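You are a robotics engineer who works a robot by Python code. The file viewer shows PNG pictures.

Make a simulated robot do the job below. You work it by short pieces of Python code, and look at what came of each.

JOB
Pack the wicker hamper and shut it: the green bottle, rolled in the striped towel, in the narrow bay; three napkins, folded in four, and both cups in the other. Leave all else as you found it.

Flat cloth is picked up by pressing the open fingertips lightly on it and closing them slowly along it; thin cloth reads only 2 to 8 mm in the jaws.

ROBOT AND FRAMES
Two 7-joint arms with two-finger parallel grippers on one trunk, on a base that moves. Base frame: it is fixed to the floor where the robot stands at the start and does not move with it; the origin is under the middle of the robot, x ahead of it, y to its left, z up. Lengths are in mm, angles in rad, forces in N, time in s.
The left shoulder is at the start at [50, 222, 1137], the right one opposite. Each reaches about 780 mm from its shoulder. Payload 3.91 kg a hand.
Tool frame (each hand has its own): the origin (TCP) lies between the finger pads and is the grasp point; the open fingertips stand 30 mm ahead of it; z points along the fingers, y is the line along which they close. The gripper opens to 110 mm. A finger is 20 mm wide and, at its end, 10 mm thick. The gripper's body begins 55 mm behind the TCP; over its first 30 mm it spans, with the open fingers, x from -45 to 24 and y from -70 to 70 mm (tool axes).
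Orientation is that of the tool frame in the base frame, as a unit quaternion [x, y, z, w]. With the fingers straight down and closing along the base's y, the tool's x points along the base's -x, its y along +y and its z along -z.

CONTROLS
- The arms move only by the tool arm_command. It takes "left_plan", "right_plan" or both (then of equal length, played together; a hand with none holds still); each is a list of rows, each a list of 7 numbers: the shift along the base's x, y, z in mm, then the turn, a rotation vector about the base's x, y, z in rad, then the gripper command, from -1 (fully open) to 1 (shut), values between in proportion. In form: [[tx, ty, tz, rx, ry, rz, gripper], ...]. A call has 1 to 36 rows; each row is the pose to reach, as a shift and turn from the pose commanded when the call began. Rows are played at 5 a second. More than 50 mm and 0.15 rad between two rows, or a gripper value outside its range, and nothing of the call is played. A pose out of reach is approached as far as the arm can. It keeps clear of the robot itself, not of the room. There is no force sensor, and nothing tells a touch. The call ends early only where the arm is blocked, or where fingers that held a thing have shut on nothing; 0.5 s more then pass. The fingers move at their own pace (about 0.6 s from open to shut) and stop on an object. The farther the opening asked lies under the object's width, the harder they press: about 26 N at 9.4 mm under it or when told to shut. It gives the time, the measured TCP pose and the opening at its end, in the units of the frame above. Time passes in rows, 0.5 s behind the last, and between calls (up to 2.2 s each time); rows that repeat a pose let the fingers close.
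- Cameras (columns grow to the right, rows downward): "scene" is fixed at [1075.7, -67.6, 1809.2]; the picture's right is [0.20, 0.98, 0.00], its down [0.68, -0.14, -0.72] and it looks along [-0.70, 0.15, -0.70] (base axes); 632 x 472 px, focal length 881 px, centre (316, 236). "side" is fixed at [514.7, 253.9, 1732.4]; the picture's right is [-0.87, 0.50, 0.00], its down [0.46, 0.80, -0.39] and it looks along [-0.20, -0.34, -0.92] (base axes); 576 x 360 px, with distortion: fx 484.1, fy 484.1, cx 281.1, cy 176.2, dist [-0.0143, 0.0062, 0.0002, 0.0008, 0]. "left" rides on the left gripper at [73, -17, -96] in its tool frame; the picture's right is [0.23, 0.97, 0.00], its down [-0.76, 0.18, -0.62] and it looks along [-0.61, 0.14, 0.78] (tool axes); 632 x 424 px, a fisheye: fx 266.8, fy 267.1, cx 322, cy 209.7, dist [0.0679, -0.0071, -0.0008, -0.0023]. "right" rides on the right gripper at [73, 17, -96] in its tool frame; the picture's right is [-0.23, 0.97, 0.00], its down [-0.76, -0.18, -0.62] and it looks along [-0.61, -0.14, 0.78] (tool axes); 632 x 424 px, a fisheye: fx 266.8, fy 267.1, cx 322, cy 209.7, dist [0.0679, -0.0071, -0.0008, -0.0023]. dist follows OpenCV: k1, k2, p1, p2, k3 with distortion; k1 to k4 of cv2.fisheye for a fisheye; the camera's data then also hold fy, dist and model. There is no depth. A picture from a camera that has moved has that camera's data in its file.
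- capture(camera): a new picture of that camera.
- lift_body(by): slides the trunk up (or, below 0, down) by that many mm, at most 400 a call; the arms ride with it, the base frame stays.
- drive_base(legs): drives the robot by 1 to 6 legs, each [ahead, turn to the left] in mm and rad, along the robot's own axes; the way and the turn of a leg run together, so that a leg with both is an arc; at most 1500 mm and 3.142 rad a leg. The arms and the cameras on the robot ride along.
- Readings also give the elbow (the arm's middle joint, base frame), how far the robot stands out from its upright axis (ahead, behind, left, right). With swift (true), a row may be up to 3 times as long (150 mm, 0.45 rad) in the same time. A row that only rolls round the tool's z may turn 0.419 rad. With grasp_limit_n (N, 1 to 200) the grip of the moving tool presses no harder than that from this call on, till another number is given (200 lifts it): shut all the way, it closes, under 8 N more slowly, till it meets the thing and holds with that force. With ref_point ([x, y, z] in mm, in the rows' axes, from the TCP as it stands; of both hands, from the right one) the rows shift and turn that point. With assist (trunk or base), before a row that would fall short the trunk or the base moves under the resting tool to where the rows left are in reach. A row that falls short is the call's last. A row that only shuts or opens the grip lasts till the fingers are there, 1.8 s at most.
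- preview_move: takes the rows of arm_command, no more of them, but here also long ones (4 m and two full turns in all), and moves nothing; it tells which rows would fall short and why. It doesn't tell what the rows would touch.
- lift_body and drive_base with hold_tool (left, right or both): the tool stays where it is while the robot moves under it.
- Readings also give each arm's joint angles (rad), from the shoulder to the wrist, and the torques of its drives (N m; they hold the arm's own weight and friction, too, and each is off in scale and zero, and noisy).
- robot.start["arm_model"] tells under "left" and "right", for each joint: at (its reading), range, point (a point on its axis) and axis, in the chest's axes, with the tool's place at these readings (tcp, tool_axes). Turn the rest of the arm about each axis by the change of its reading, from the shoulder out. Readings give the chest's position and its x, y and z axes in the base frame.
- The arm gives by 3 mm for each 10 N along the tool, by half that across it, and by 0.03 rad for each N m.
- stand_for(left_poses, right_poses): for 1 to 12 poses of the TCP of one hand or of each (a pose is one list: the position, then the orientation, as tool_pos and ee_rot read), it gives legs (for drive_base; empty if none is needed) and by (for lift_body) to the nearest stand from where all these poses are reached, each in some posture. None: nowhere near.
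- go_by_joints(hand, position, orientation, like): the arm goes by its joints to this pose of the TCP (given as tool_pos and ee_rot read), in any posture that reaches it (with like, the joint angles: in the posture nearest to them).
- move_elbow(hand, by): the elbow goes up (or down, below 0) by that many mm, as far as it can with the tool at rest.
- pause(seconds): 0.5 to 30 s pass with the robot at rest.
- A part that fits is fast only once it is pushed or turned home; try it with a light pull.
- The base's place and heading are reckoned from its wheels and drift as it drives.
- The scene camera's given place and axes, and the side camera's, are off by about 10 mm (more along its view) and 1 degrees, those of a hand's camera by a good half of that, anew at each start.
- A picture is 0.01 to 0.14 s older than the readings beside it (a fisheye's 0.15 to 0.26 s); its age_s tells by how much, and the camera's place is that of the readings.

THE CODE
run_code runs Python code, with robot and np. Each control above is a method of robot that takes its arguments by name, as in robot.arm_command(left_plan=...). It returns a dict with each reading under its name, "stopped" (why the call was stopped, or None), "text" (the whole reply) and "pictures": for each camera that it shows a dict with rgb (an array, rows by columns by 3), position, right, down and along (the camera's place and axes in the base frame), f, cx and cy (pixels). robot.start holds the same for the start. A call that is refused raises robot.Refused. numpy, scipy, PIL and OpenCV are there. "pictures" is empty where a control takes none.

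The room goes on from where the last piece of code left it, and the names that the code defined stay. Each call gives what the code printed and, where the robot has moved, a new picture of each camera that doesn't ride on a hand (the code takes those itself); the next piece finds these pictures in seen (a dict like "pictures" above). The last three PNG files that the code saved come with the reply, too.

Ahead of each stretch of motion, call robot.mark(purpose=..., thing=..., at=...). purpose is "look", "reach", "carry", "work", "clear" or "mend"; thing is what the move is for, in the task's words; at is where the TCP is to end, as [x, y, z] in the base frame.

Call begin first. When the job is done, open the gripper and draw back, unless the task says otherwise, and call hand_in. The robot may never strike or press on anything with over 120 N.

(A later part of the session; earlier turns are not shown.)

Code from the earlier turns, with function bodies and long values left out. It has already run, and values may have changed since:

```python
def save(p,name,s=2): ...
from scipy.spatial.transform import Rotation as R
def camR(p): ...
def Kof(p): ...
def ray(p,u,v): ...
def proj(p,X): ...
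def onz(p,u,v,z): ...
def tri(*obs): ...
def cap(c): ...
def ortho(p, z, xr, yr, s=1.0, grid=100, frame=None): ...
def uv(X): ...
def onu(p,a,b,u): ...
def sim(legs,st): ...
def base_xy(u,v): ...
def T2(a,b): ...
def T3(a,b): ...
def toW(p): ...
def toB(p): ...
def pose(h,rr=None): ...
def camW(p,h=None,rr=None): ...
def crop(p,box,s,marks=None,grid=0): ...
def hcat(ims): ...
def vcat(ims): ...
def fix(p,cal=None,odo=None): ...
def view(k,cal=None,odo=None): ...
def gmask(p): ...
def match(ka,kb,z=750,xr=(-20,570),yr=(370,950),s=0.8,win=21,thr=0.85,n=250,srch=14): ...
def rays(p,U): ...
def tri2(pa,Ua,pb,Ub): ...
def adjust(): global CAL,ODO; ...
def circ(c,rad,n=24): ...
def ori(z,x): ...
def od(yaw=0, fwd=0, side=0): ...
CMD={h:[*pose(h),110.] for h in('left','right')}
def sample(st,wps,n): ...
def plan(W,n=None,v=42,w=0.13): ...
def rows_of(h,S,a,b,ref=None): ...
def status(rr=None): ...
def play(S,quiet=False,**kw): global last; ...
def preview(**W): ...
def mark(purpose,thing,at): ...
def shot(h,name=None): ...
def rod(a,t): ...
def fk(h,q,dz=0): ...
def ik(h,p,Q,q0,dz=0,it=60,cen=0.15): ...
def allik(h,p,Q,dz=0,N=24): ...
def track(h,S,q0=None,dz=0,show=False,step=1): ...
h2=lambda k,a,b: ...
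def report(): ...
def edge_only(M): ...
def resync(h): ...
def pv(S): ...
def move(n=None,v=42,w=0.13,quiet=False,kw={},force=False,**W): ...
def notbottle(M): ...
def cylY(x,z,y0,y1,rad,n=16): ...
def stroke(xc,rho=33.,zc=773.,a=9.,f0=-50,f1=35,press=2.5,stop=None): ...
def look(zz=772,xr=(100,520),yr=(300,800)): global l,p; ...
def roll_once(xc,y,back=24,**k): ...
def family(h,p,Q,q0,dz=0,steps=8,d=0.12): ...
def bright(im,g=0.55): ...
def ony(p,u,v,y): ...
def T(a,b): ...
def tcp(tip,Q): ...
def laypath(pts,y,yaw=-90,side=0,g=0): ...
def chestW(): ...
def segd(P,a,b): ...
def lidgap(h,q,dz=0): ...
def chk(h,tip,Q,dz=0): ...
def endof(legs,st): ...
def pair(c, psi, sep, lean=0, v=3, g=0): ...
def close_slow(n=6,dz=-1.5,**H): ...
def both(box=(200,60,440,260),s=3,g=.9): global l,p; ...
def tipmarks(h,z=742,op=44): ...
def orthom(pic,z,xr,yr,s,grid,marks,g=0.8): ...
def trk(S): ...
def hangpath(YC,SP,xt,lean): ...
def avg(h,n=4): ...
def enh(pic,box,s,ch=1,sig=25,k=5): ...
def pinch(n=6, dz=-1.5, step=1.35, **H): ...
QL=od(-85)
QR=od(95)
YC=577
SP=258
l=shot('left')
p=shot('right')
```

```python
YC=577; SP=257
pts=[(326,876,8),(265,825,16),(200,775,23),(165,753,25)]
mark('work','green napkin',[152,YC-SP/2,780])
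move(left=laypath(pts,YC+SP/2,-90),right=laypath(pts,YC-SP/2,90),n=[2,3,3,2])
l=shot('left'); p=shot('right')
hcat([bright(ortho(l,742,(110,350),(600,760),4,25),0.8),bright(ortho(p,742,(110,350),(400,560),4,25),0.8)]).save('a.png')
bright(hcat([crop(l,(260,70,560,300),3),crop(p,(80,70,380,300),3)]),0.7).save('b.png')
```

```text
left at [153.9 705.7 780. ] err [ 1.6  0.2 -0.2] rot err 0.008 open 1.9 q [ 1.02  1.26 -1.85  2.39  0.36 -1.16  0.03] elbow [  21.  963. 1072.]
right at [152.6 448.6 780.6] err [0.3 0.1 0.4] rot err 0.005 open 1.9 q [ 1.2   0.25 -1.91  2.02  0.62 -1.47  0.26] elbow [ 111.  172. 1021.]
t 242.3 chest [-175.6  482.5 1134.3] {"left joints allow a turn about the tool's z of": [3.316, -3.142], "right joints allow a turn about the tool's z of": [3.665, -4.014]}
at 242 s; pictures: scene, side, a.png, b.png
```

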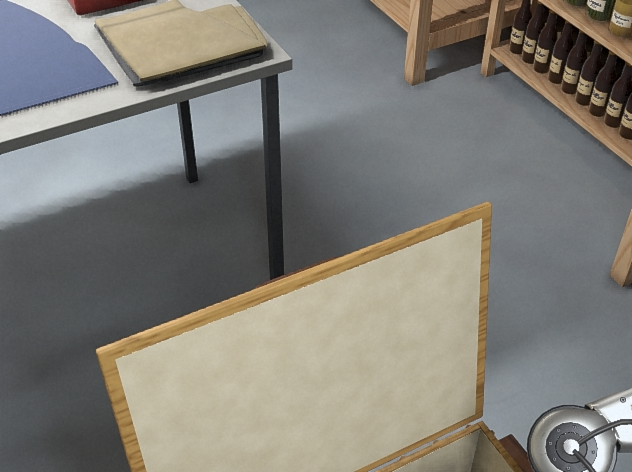

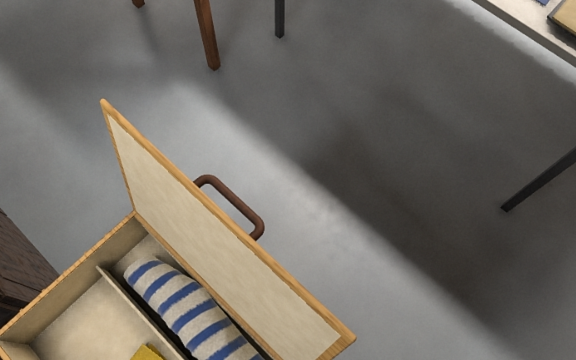

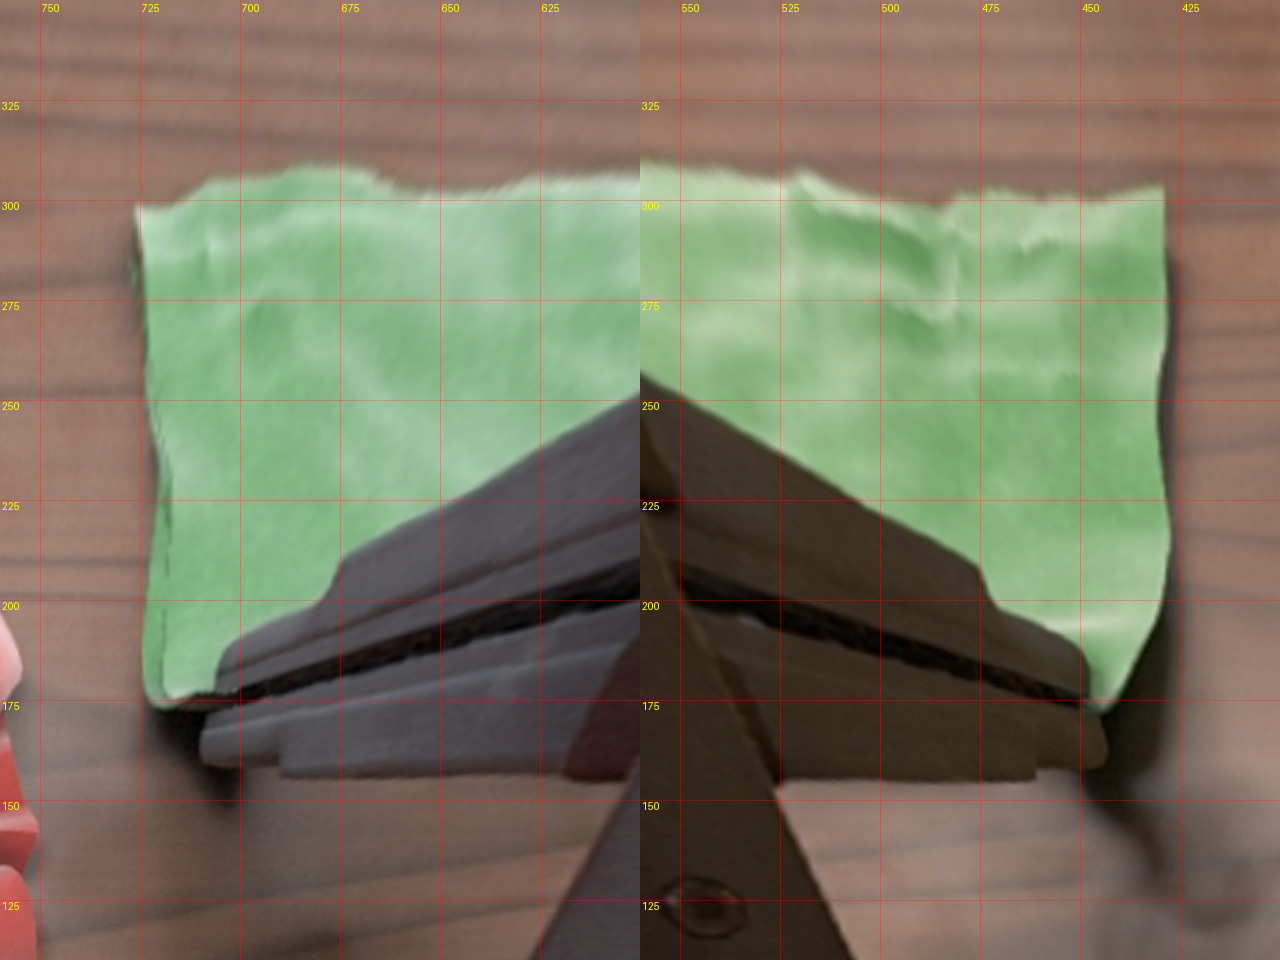

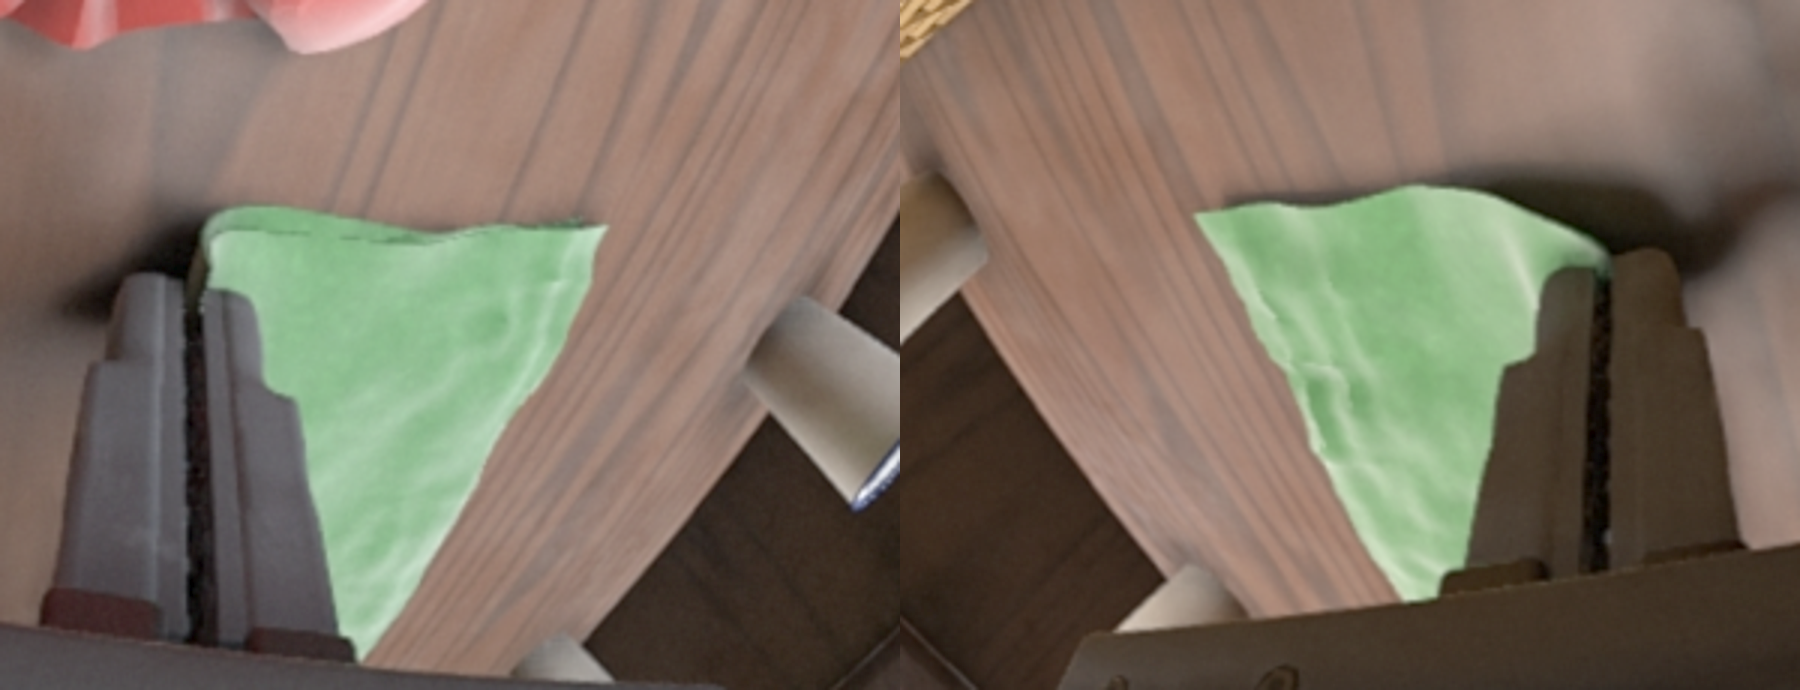

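```python
def gpts():
    P=[]
    for x in (-45,-10,24):
        for y in np.linspace(-70,70,8):
            for z in (-55,-85): P.append([x,y,z])
    for x in (50,95):
        for y in (-45,0,45):
            for z in (-80,-120): P.append([x,y,z])
    for x in (-45,0,45):
        for y in (-55,0,55):
            for z in (-120,-160): P.append([x,y,z])
    return np.array(P,float)
GP=gpts()
def handgap(S):
    out=[]
    for i in range(len(S['left'][0])):
        a=S['left'][0][i]+S['left'][1][i].apply(GP); b=S['right'][0][i]+S['right'][1][i].apply(GP)
        out.append(np.min(np.linalg.norm(a[:,None]-b[None],axis=2)))
    return np.round(out)
a,b=pair([229,578,800],0,106,g=50)
print(a[0],b[0])
Lw=laypath([(162,755,22)],705.5,-90,g=19)+laypath([(149,783,12)],705.5,-90,g=24)+[([205,715,840],od(-120,0),38),([280,680,850],od(-172,-2),50),a]
Rw=laypath([(162,755,22)],448.5,90,g=19)+laypath([(149,783,12)],448.5,90,g=24)+[([155,455,850],od(62,4),38),([172,500,852],od(8,3),50),b]
nn=[2,2,4,4,3]
S=plan(dict(left=Lw,right=Rw),nn); trk(S); print(handgap(S)); print(pv(S)[:300])
```

```text
[283.57  578.    829.959] [174.43  578.    829.959]
left err 0.0 margin 0.1 rows 20
right err 0.0 margin 0.24 rows 20
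[167. 167. 167. 167. 168. 168. 168. 167. 163. 156. 145. 131. 114.  98.
  82.  67.  52.  34.  27.  25.]
every row is in reach
at 242 s; pictures: scene, side
```

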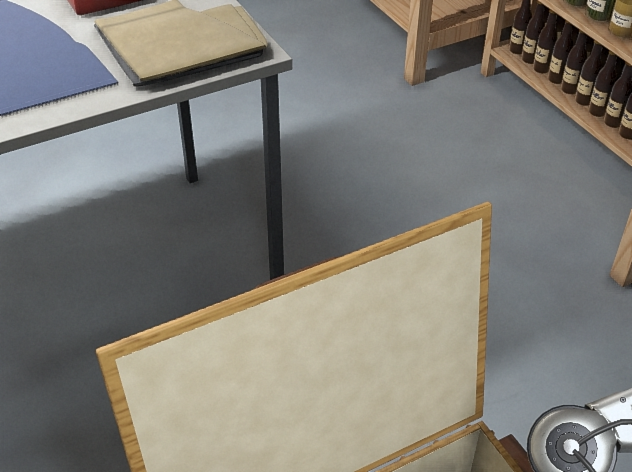

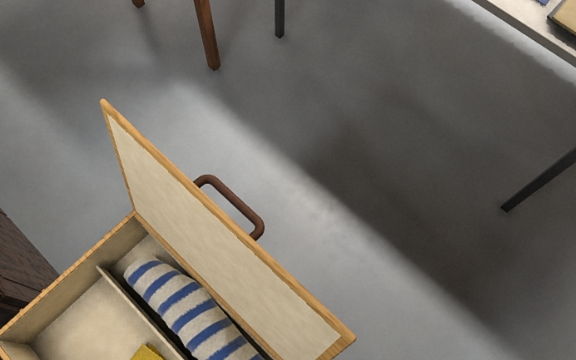

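```python
mark('reach','green napkin',b[0])
move(left=Lw,right=Rw,n=nn)
l=shot('left'); p=shot('right')
vcat([orthom(l,743,(200,340),(400,760),4,25,tipmarks('left',op=50)),orthom(p,743,(120,260),(400,760),4,25,tipmarks('right',op=50))]).save('a.png')
both((90,40,560,290),2,0.8).save('b.png')
```

```text
left at [284.5 577.6 830.2] err [ 0.9 -0.4  0.2] rot err 0.003 open 49.8 q [ 1.41  0.62 -1.73  1.64  1.47 -1.36 -1.99] elbow [ 165.  825. 1091.]
right at [175.2 578.4 830.2] err [0.8 0.4 0.2] rot err 0.003 open 49.8 q [ 1.12 -0.16 -1.51  1.44  1.06 -1.64  1.46] elbow [ 116.  294. 1008.]
t 246.9 chest [-175.6  482.5 1134. ] {"left joints allow a turn about the tool's z of": [0.873, -5.061], "right joints allow a turn about the tool's z of": [1.92, -4.538]}
at 247 s; pictures: scene, side, a.png, b.png
```

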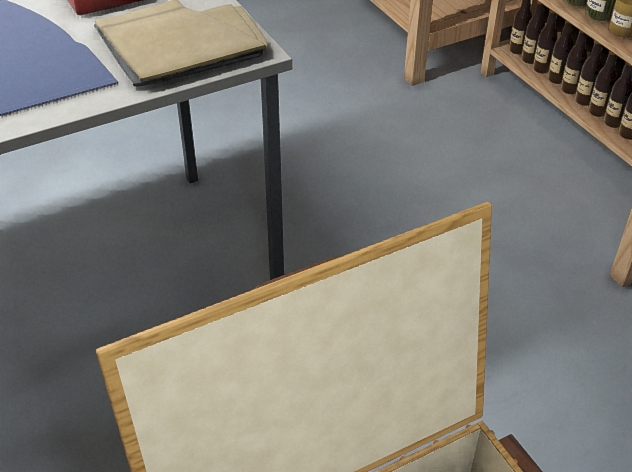

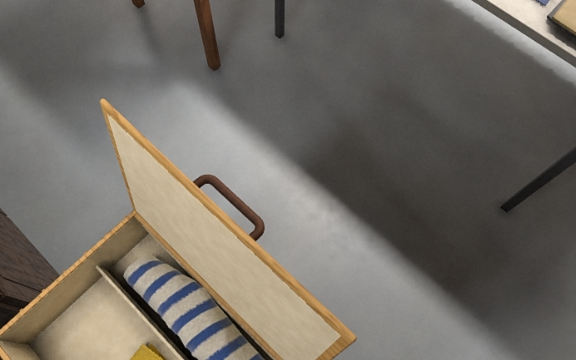

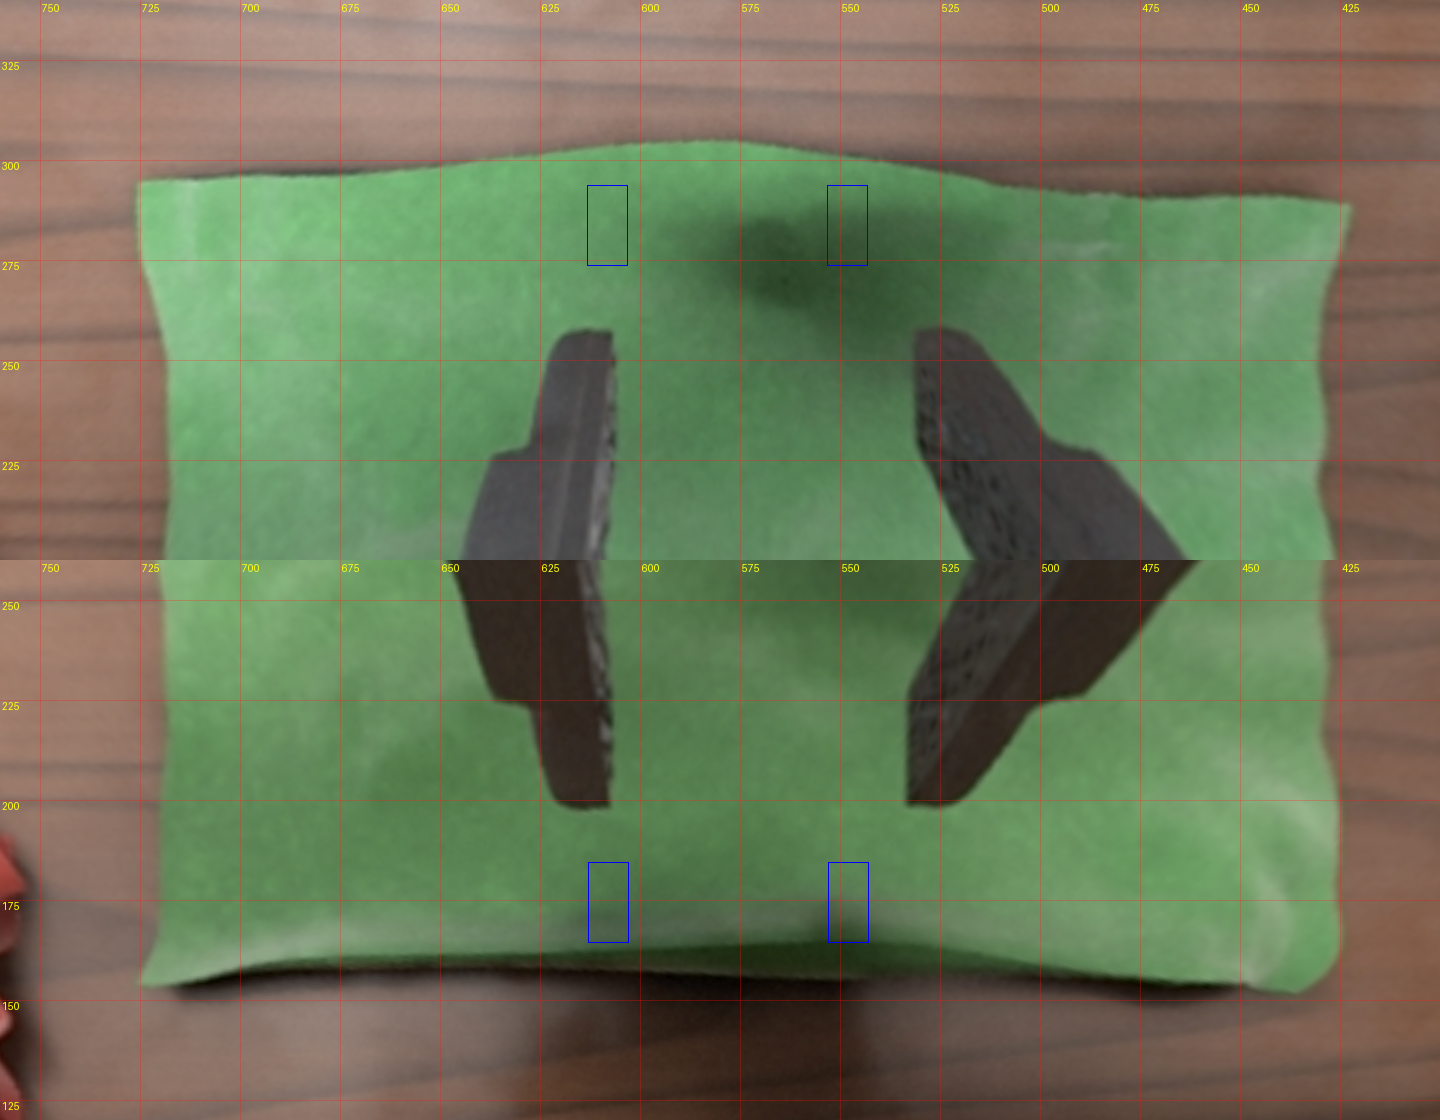

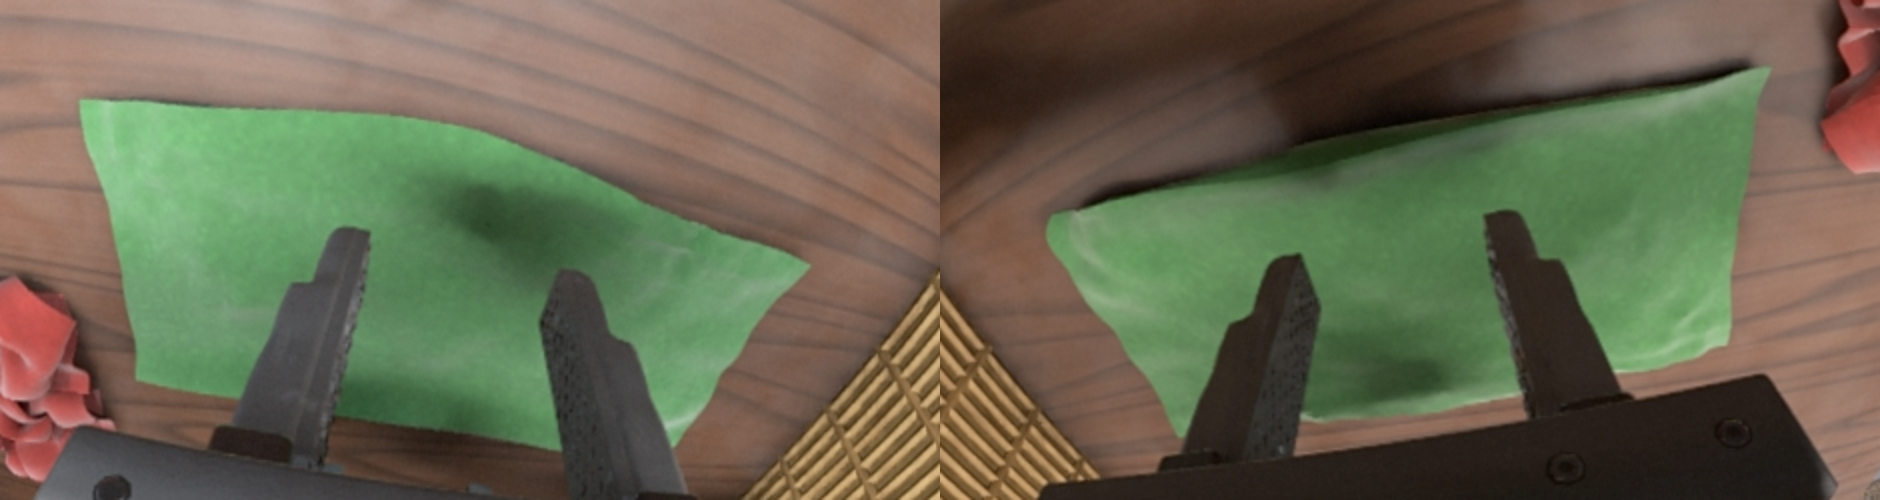

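```python
a1,b1=pair([227,574,760],0,103,g=50); a2,b2=pair([227,574,741.8],0,103,g=50)
mark('reach','green napkin',b2[0])
move(left=[a1,a2],right=[b1,b2],n=[2,2])
mark('work','green napkin',b2[0]+[0,-11,0])
pinch(left=(0.25,-1),right=(-0.25,-1))
both((160,40,480,280),3,0.7).save('a.png')
```

```text
left at [280.9 573.7 772.2] err [ 0.8 -0.3  0.4] rot err 0.005 open 49.8 q [ 1.3   0.58 -1.76  1.56  1.38 -1.26 -2.  ] elbow [ 165.  814. 1061.]
right at [175.1 573.6 772.4] err [ 1.2 -0.4  0.6] rot err 0.003 open 49.8 q [ 1.04 -0.15 -1.6   1.36  1.   -1.51  1.42] elbow [106. 292. 987.]
t 248.0 chest [-175.6  482.5 1133.4] {"left joints allow a turn about the tool's z of": [0.873, -5.061], "right joints allow a turn about the tool's z of": [1.92, -4.538]}
left at [283.3 563.2 772.9] err [0.6 0.1 0.4] rot err 0.002 open 1.9 q [ 1.3   0.54 -1.75  1.53  1.39 -1.27 -2.  ] elbow [ 168.  804. 1059.]
right at [172.3 562.9 773.3] err [ 1.1 -0.2  0.8] rot err 0.003 open 4.9 q [ 1.04 -0.11 -1.6   1.42  1.   -1.52  1.44] elbow [107. 281. 985.]
t 250.3 chest [-175.6  482.5 1133.3] {"left joints allow a turn about the tool's z of": [0.873, -5.061], "right joints allow a turn about the tool's z of": [1.92, -4.538]}
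at 250 s; pictures: scene, side, a.png
```

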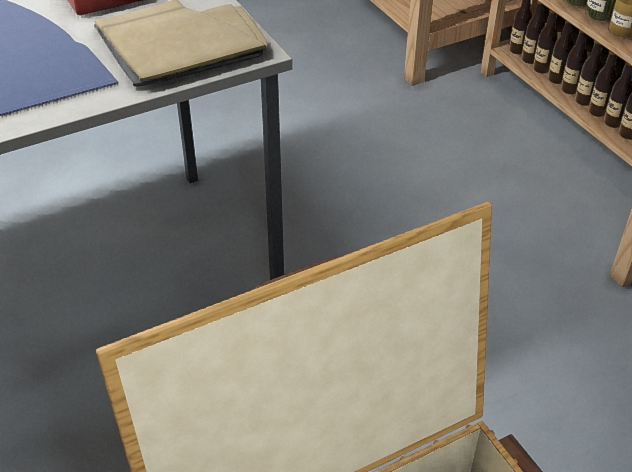

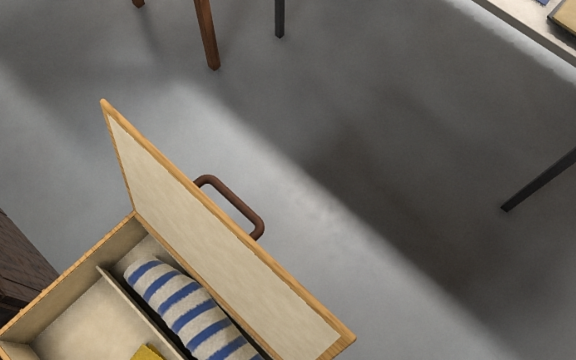

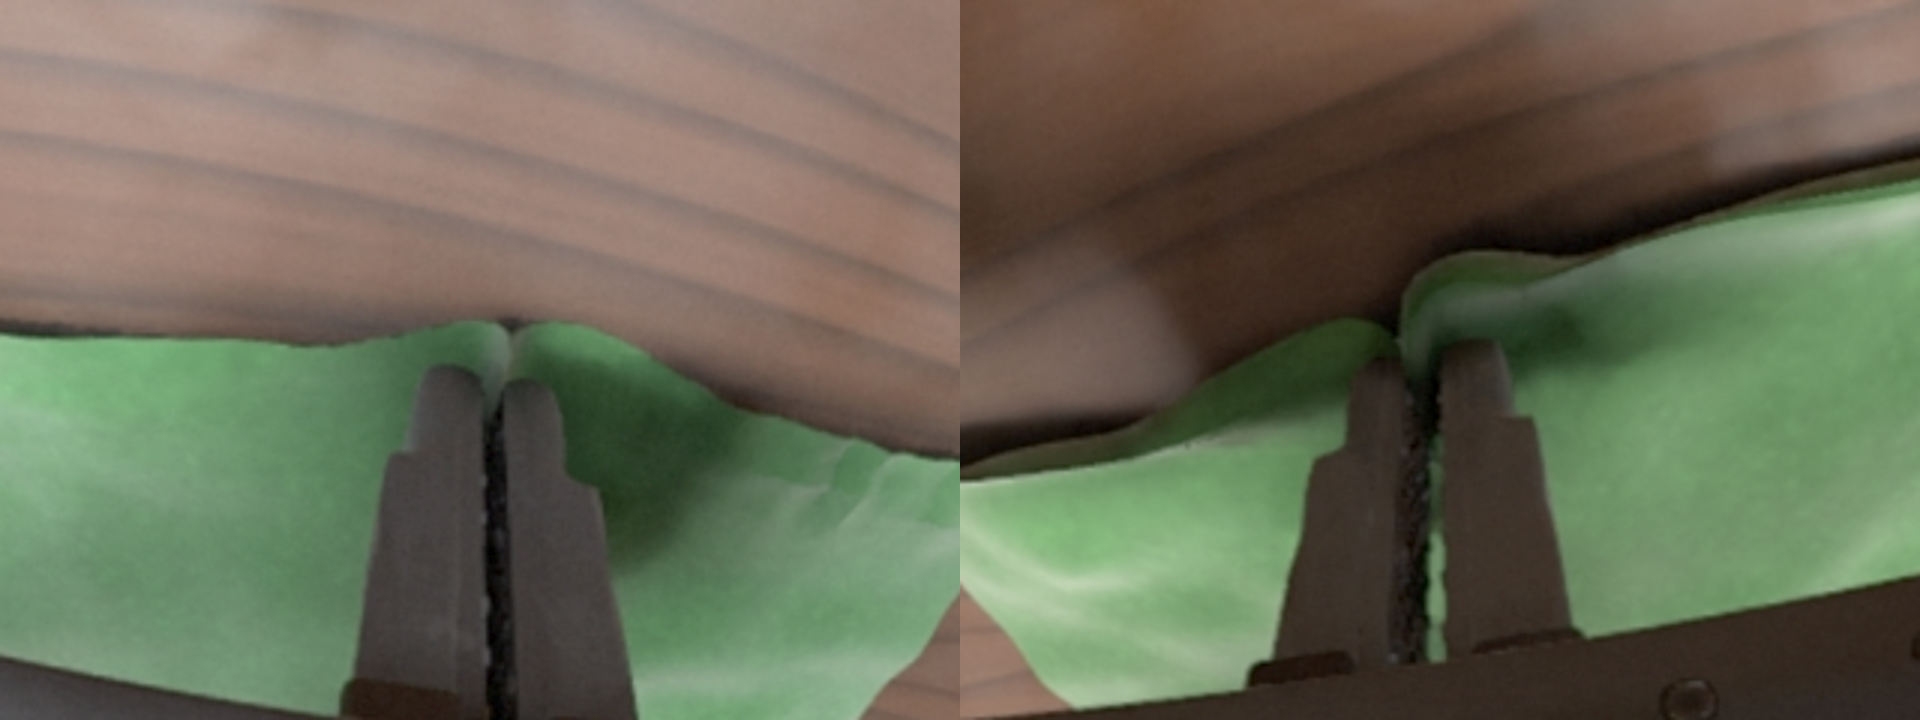

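```python
P0,Q0,_=CMD['left']
mark('mend','green napkin',P0+[-4,0,25])
move(left=[(P0+[-4,0,25],Q0,0)],n=[2])
l=shot('left')
orthom(l,742,(220,340),(420,740),5,25,tipmarks('left',op=50),0.7).save('a.png')
bright(crop(l,(120,70,540,260),4),0.7).save('b.png')
```

```text
left at [280.  563.3 797.7] err [1.2 0.1 0.2] rot err 0.003 open 1.9 q [ 1.35  0.56 -1.76  1.59  1.42 -1.3  -1.97] elbow [ 169.  810. 1075.]
right at [172.2 563.1 773.4] err [ 0.9 -0.1  0.9] rot err 0.003 open 4.9 q [ 1.04 -0.12 -1.6   1.42  0.99 -1.52  1.44] elbow [107. 281. 986.]
t 251.1 chest [-175.6  482.5 1134.7] {"left joints allow a turn about the tool's z of": [1.047, -2.443]}
at 251 s; pictures: scene, side, a.png, b.png
```

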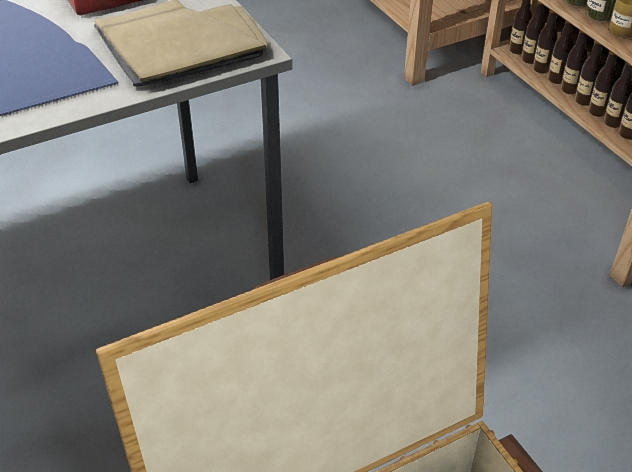

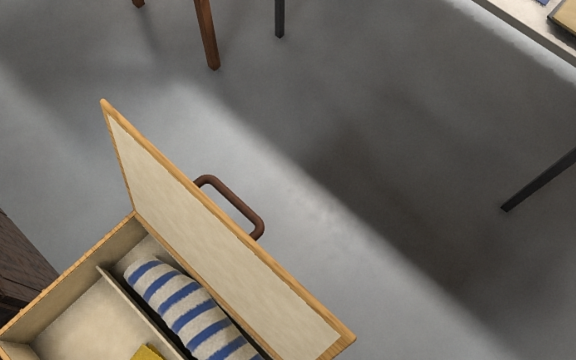

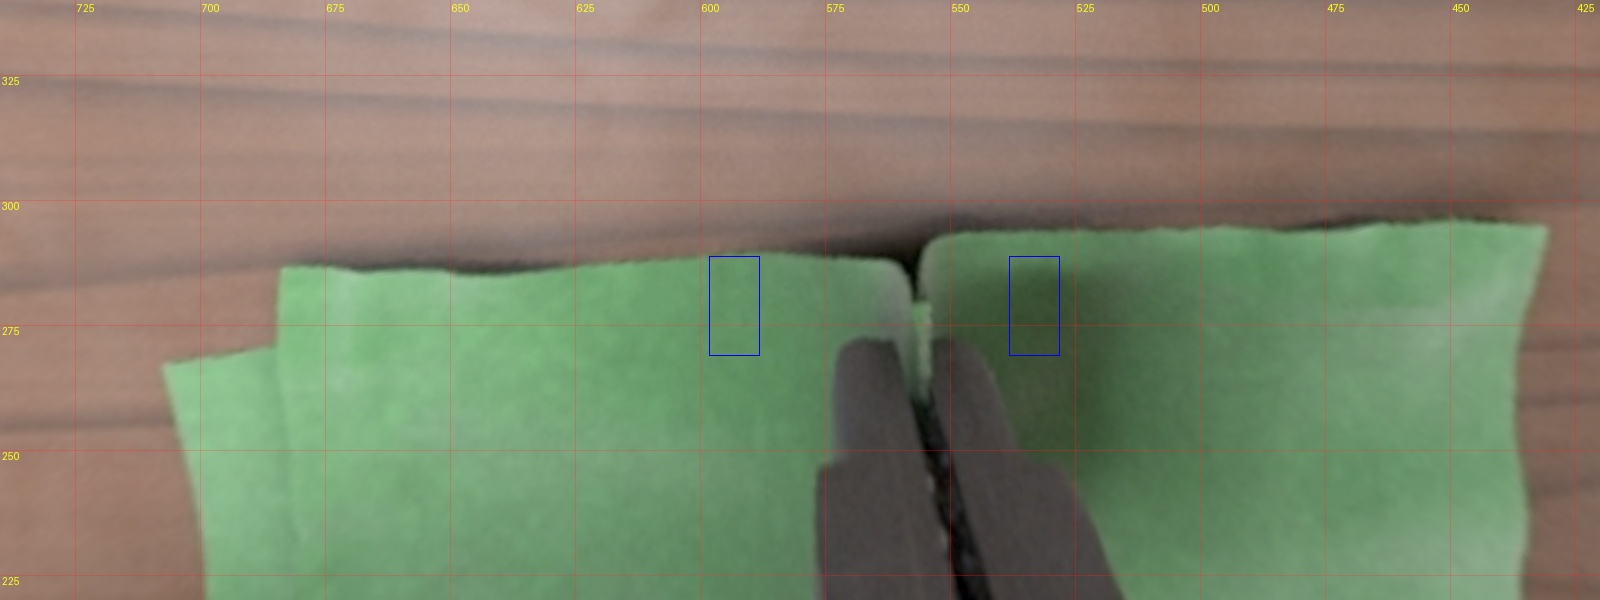

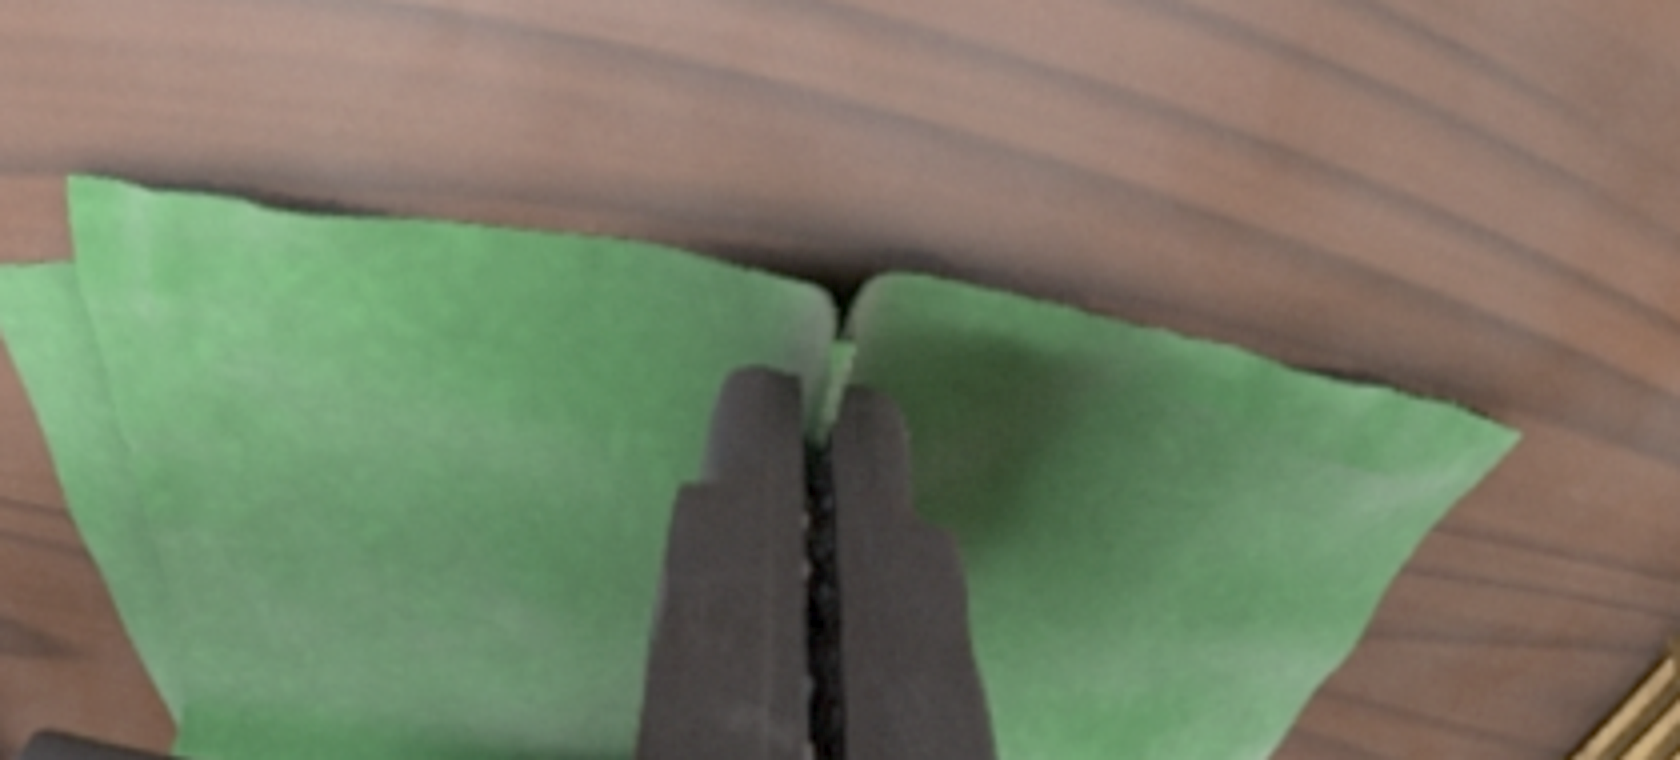

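```python
def wp_tip(t,Q,g): return (tcp(np.array(t,float),Q),Q,g)
QL=od(-180,-1)
Lw=[wp_tip([280,564,750],od(-180,-3),0),wp_tip([276,565,749],od(-180,-2),40),wp_tip([263,566,749],QL,40),wp_tip([262,566,741.8],QL,40)]
Rw=[wp_tip([172.8,563,745],od(0,7),0),wp_tip([172.8,563,746],od(0,11),0),wp_tip([172.8,563,746.5],od(0,12),0),wp_tip([172.8,563,746.5],od(0,12),0)]
nn=[2,2,2,2]
S=plan(dict(left=Lw,right=Rw),nn); trk(S); print(handgap(S))
mark('mend','green napkin',Lw[-1][0])
move(left=Lw,right=Rw,n=nn)
l=shot('left')
orthom(l,742,(220,340),(420,740),5,25,tipmarks('left',op=40),0.7).save('a.png')
bright(crop(l,(100,70,540,260),4),0.7).save('b.png')
```

```text
left err 0.0 margin 0.72 rows 8
right err 0.0 margin 0.29 rows 8
[31. 33. 34. 33. 27. 21. 21. 23.]
left at [263.9 565.8 771.9] err [ 1.3 -0.2  0.1] rot err 0.002 open 39.5 q [ 1.3   0.58 -1.78  1.65  1.32 -1.24 -1.9 ] elbow [ 163.  816. 1062.]
right at [167.2 563.4 776.5] err [0.6 0.4 0.7] rot err 0.004 open 2.3 q [ 1.04 -0.1  -1.66  1.54  0.84 -1.52  1.57] elbow [106. 277. 986.]
t 253.1 chest [-175.7  482.6 1134.7] {"left joints allow a turn about the tool's z of": [1.047, -5.061], "right joints allow a turn about the tool's z of": [1.92, -3.142]}
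at 253 s; pictures: scene, side, a.png, b.png
```

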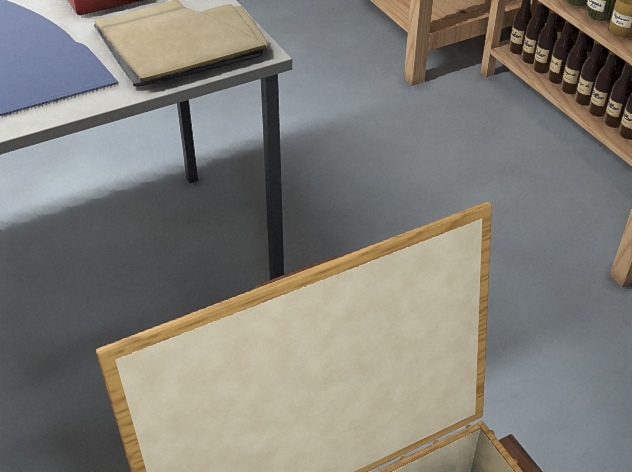

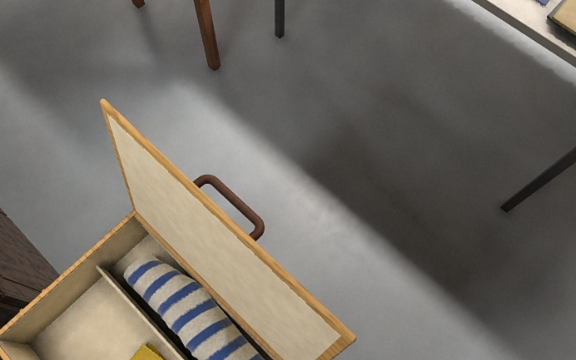

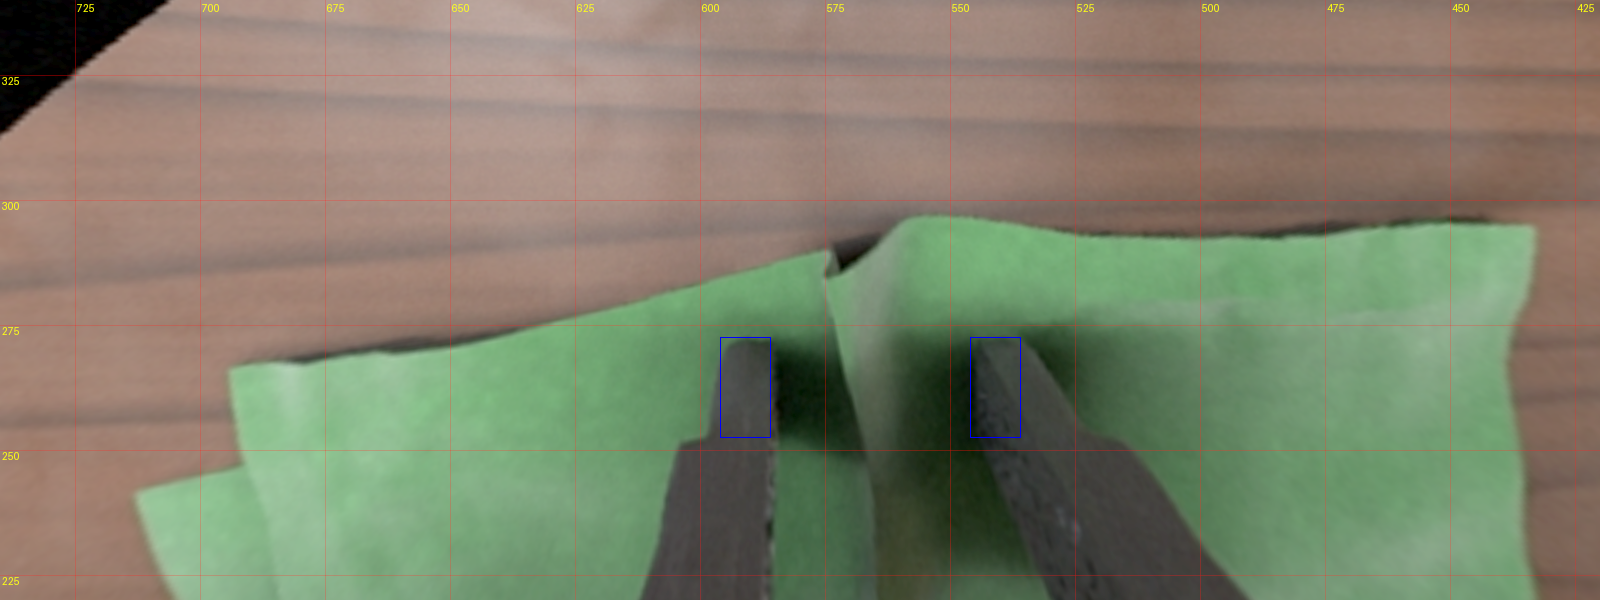

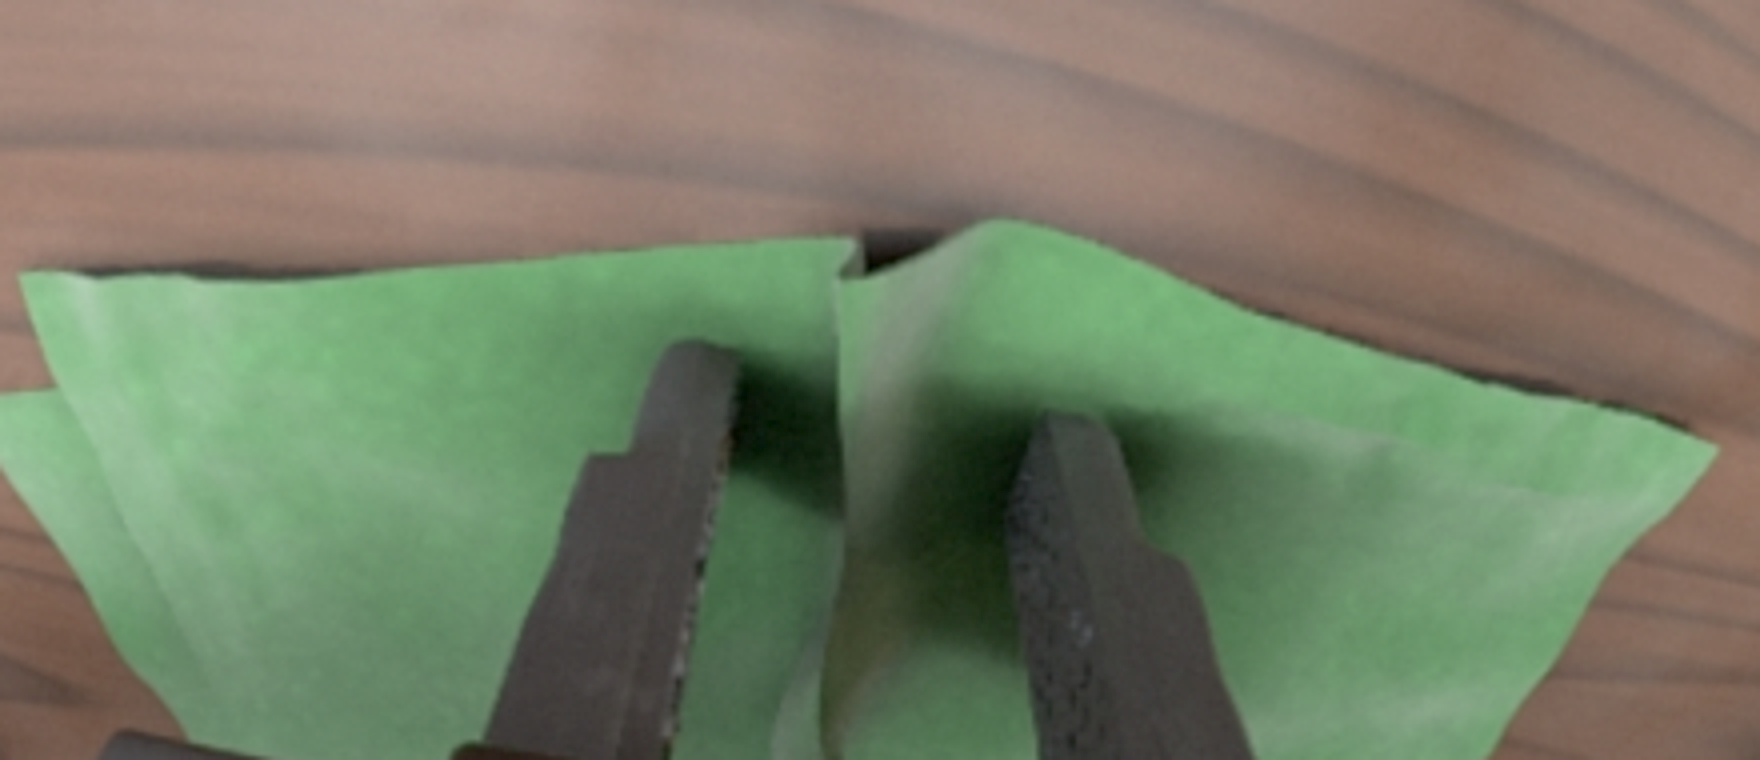

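```python
p=avg('right'); l=avg('left')
bright(crop(p,(60,60,600,290),3),0.6).save('a.png')
bright(crop(p,(260,100,380,220),8),0.5).save('b.png')
vcat([bright(ortho(l,743,(200,320),(410,750),4,25),0.7),bright(ortho(p,743,(100,240),(410,750),4,25),0.7)]).save('c.png')
```

```text
at 253 s; pictures: a.png, b.png, c.png
```

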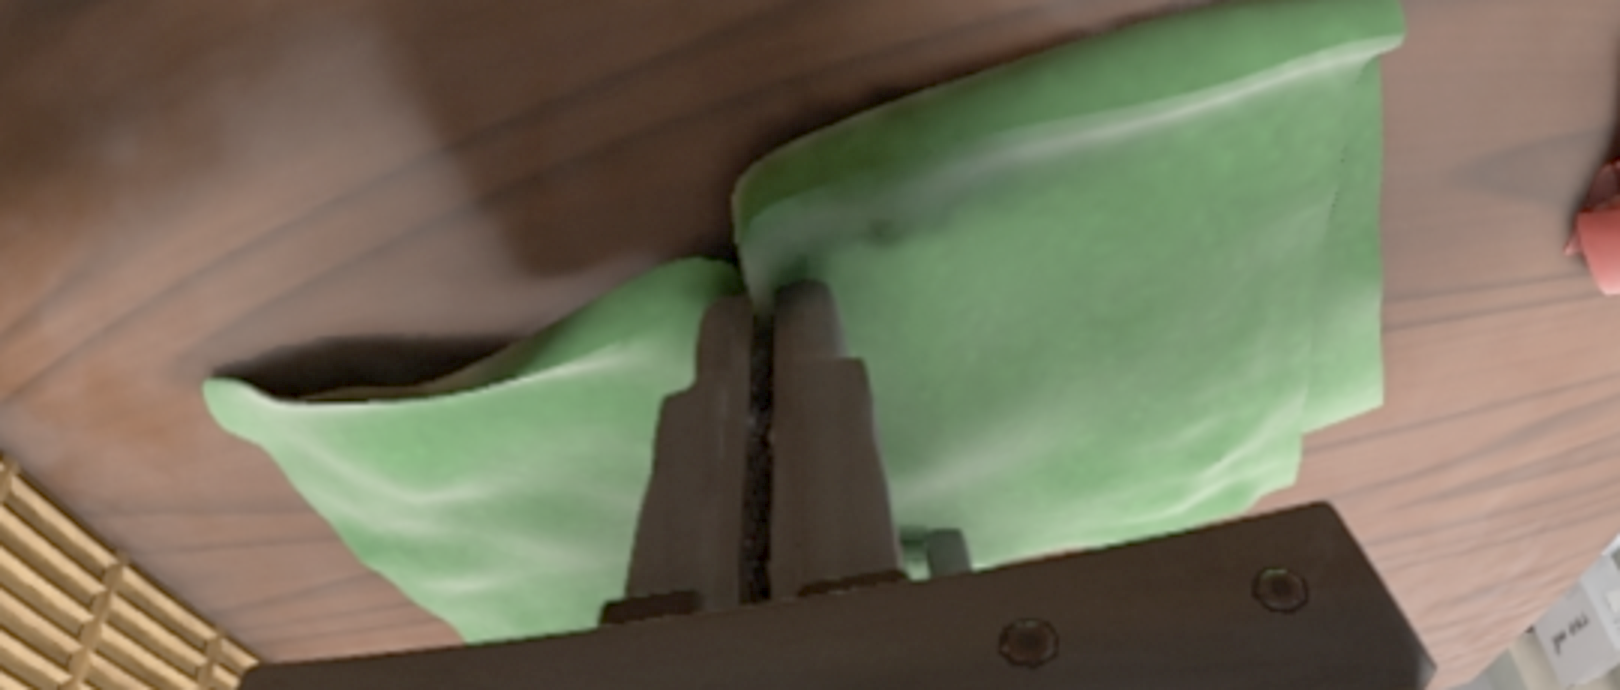

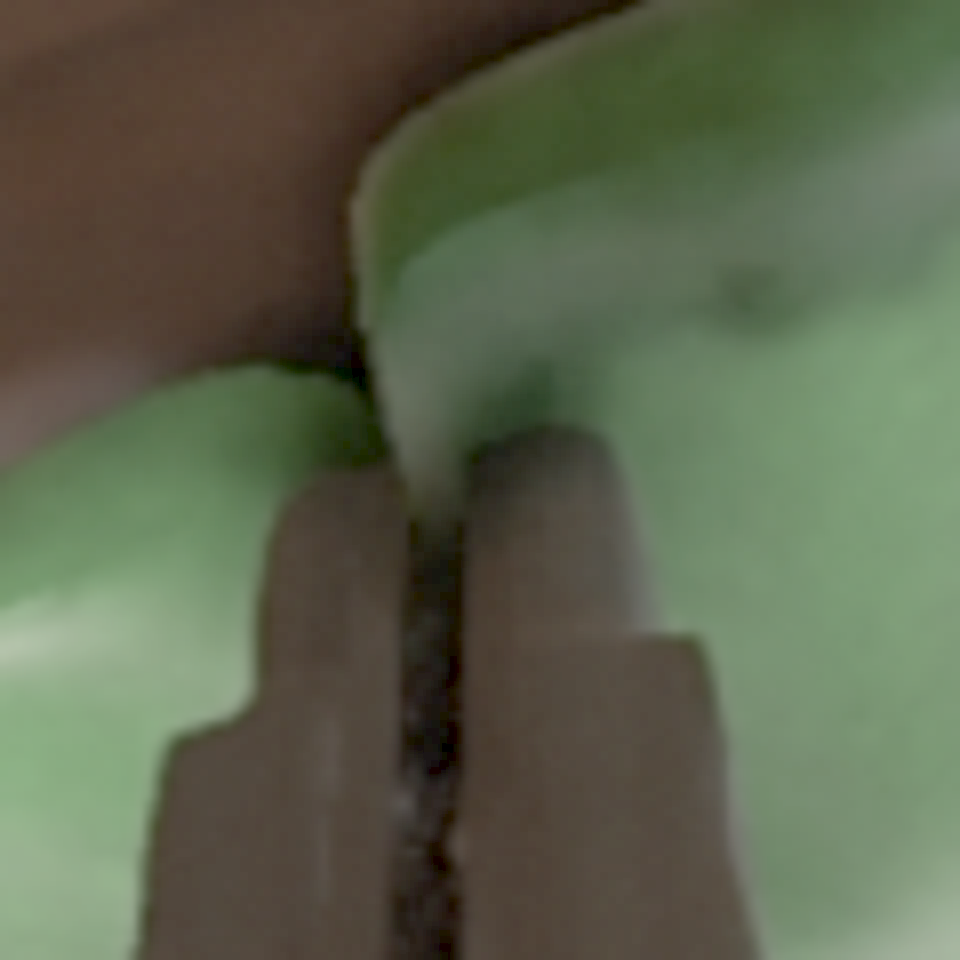

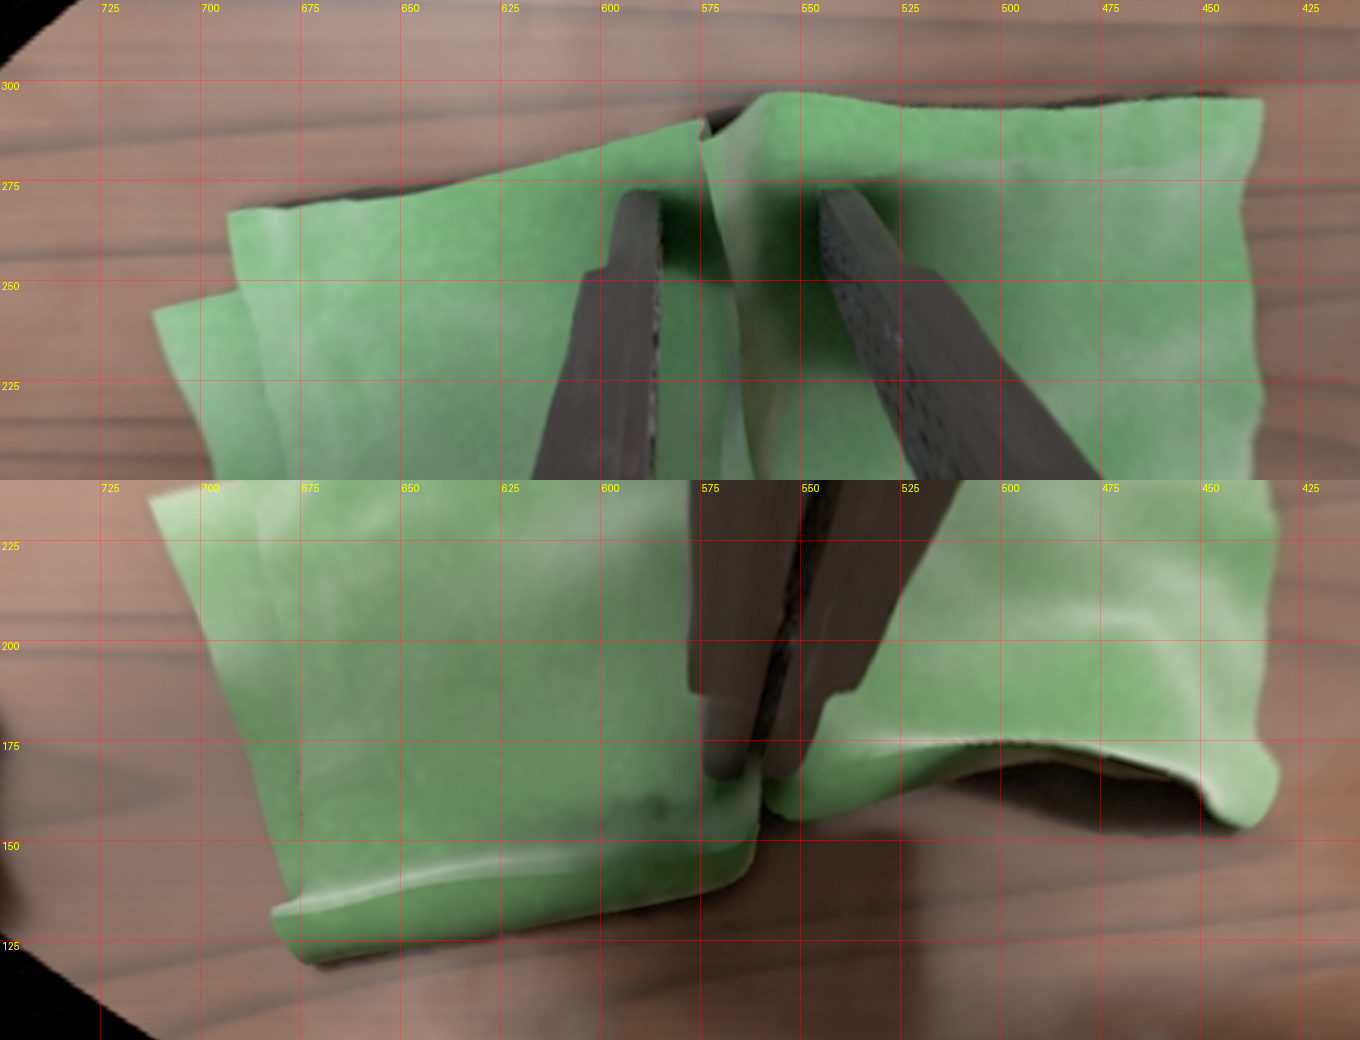

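```python
close_slow(n=6,dz=-1.5,left=[3,0,0])
l=shot('left'); p=shot('right')
vcat([bright(ortho(l,743,(200,320),(410,750),4,25),0.7),bright(ortho(p,743,(100,240),(410,750),4,25),0.7)]).save('c.png')
bright(crop(l,(100,70,540,260),4),0.7).save('b.png')
```

```text
left at [266.2 566.  773. ] err [ 0.7 -0.   0.3] rot err 0.002 open 2.3 q [ 1.3   0.58 -1.78  1.64  1.32 -1.24 -1.91] elbow [ 163.  816. 1062.]
right at [167.2 563.4 776.6] err [0.6 0.4 0.8] rot err 0.004 open 2.3 q [ 1.05 -0.1  -1.66  1.54  0.84 -1.52  1.56] elbow [106. 277. 986.]
t 266.2 chest [-175.7  482.6 1134.7] {"left joints allow a turn about the tool's z of": [1.047, -5.061]}
at 266 s; pictures: scene, side, c.png, b.png
```

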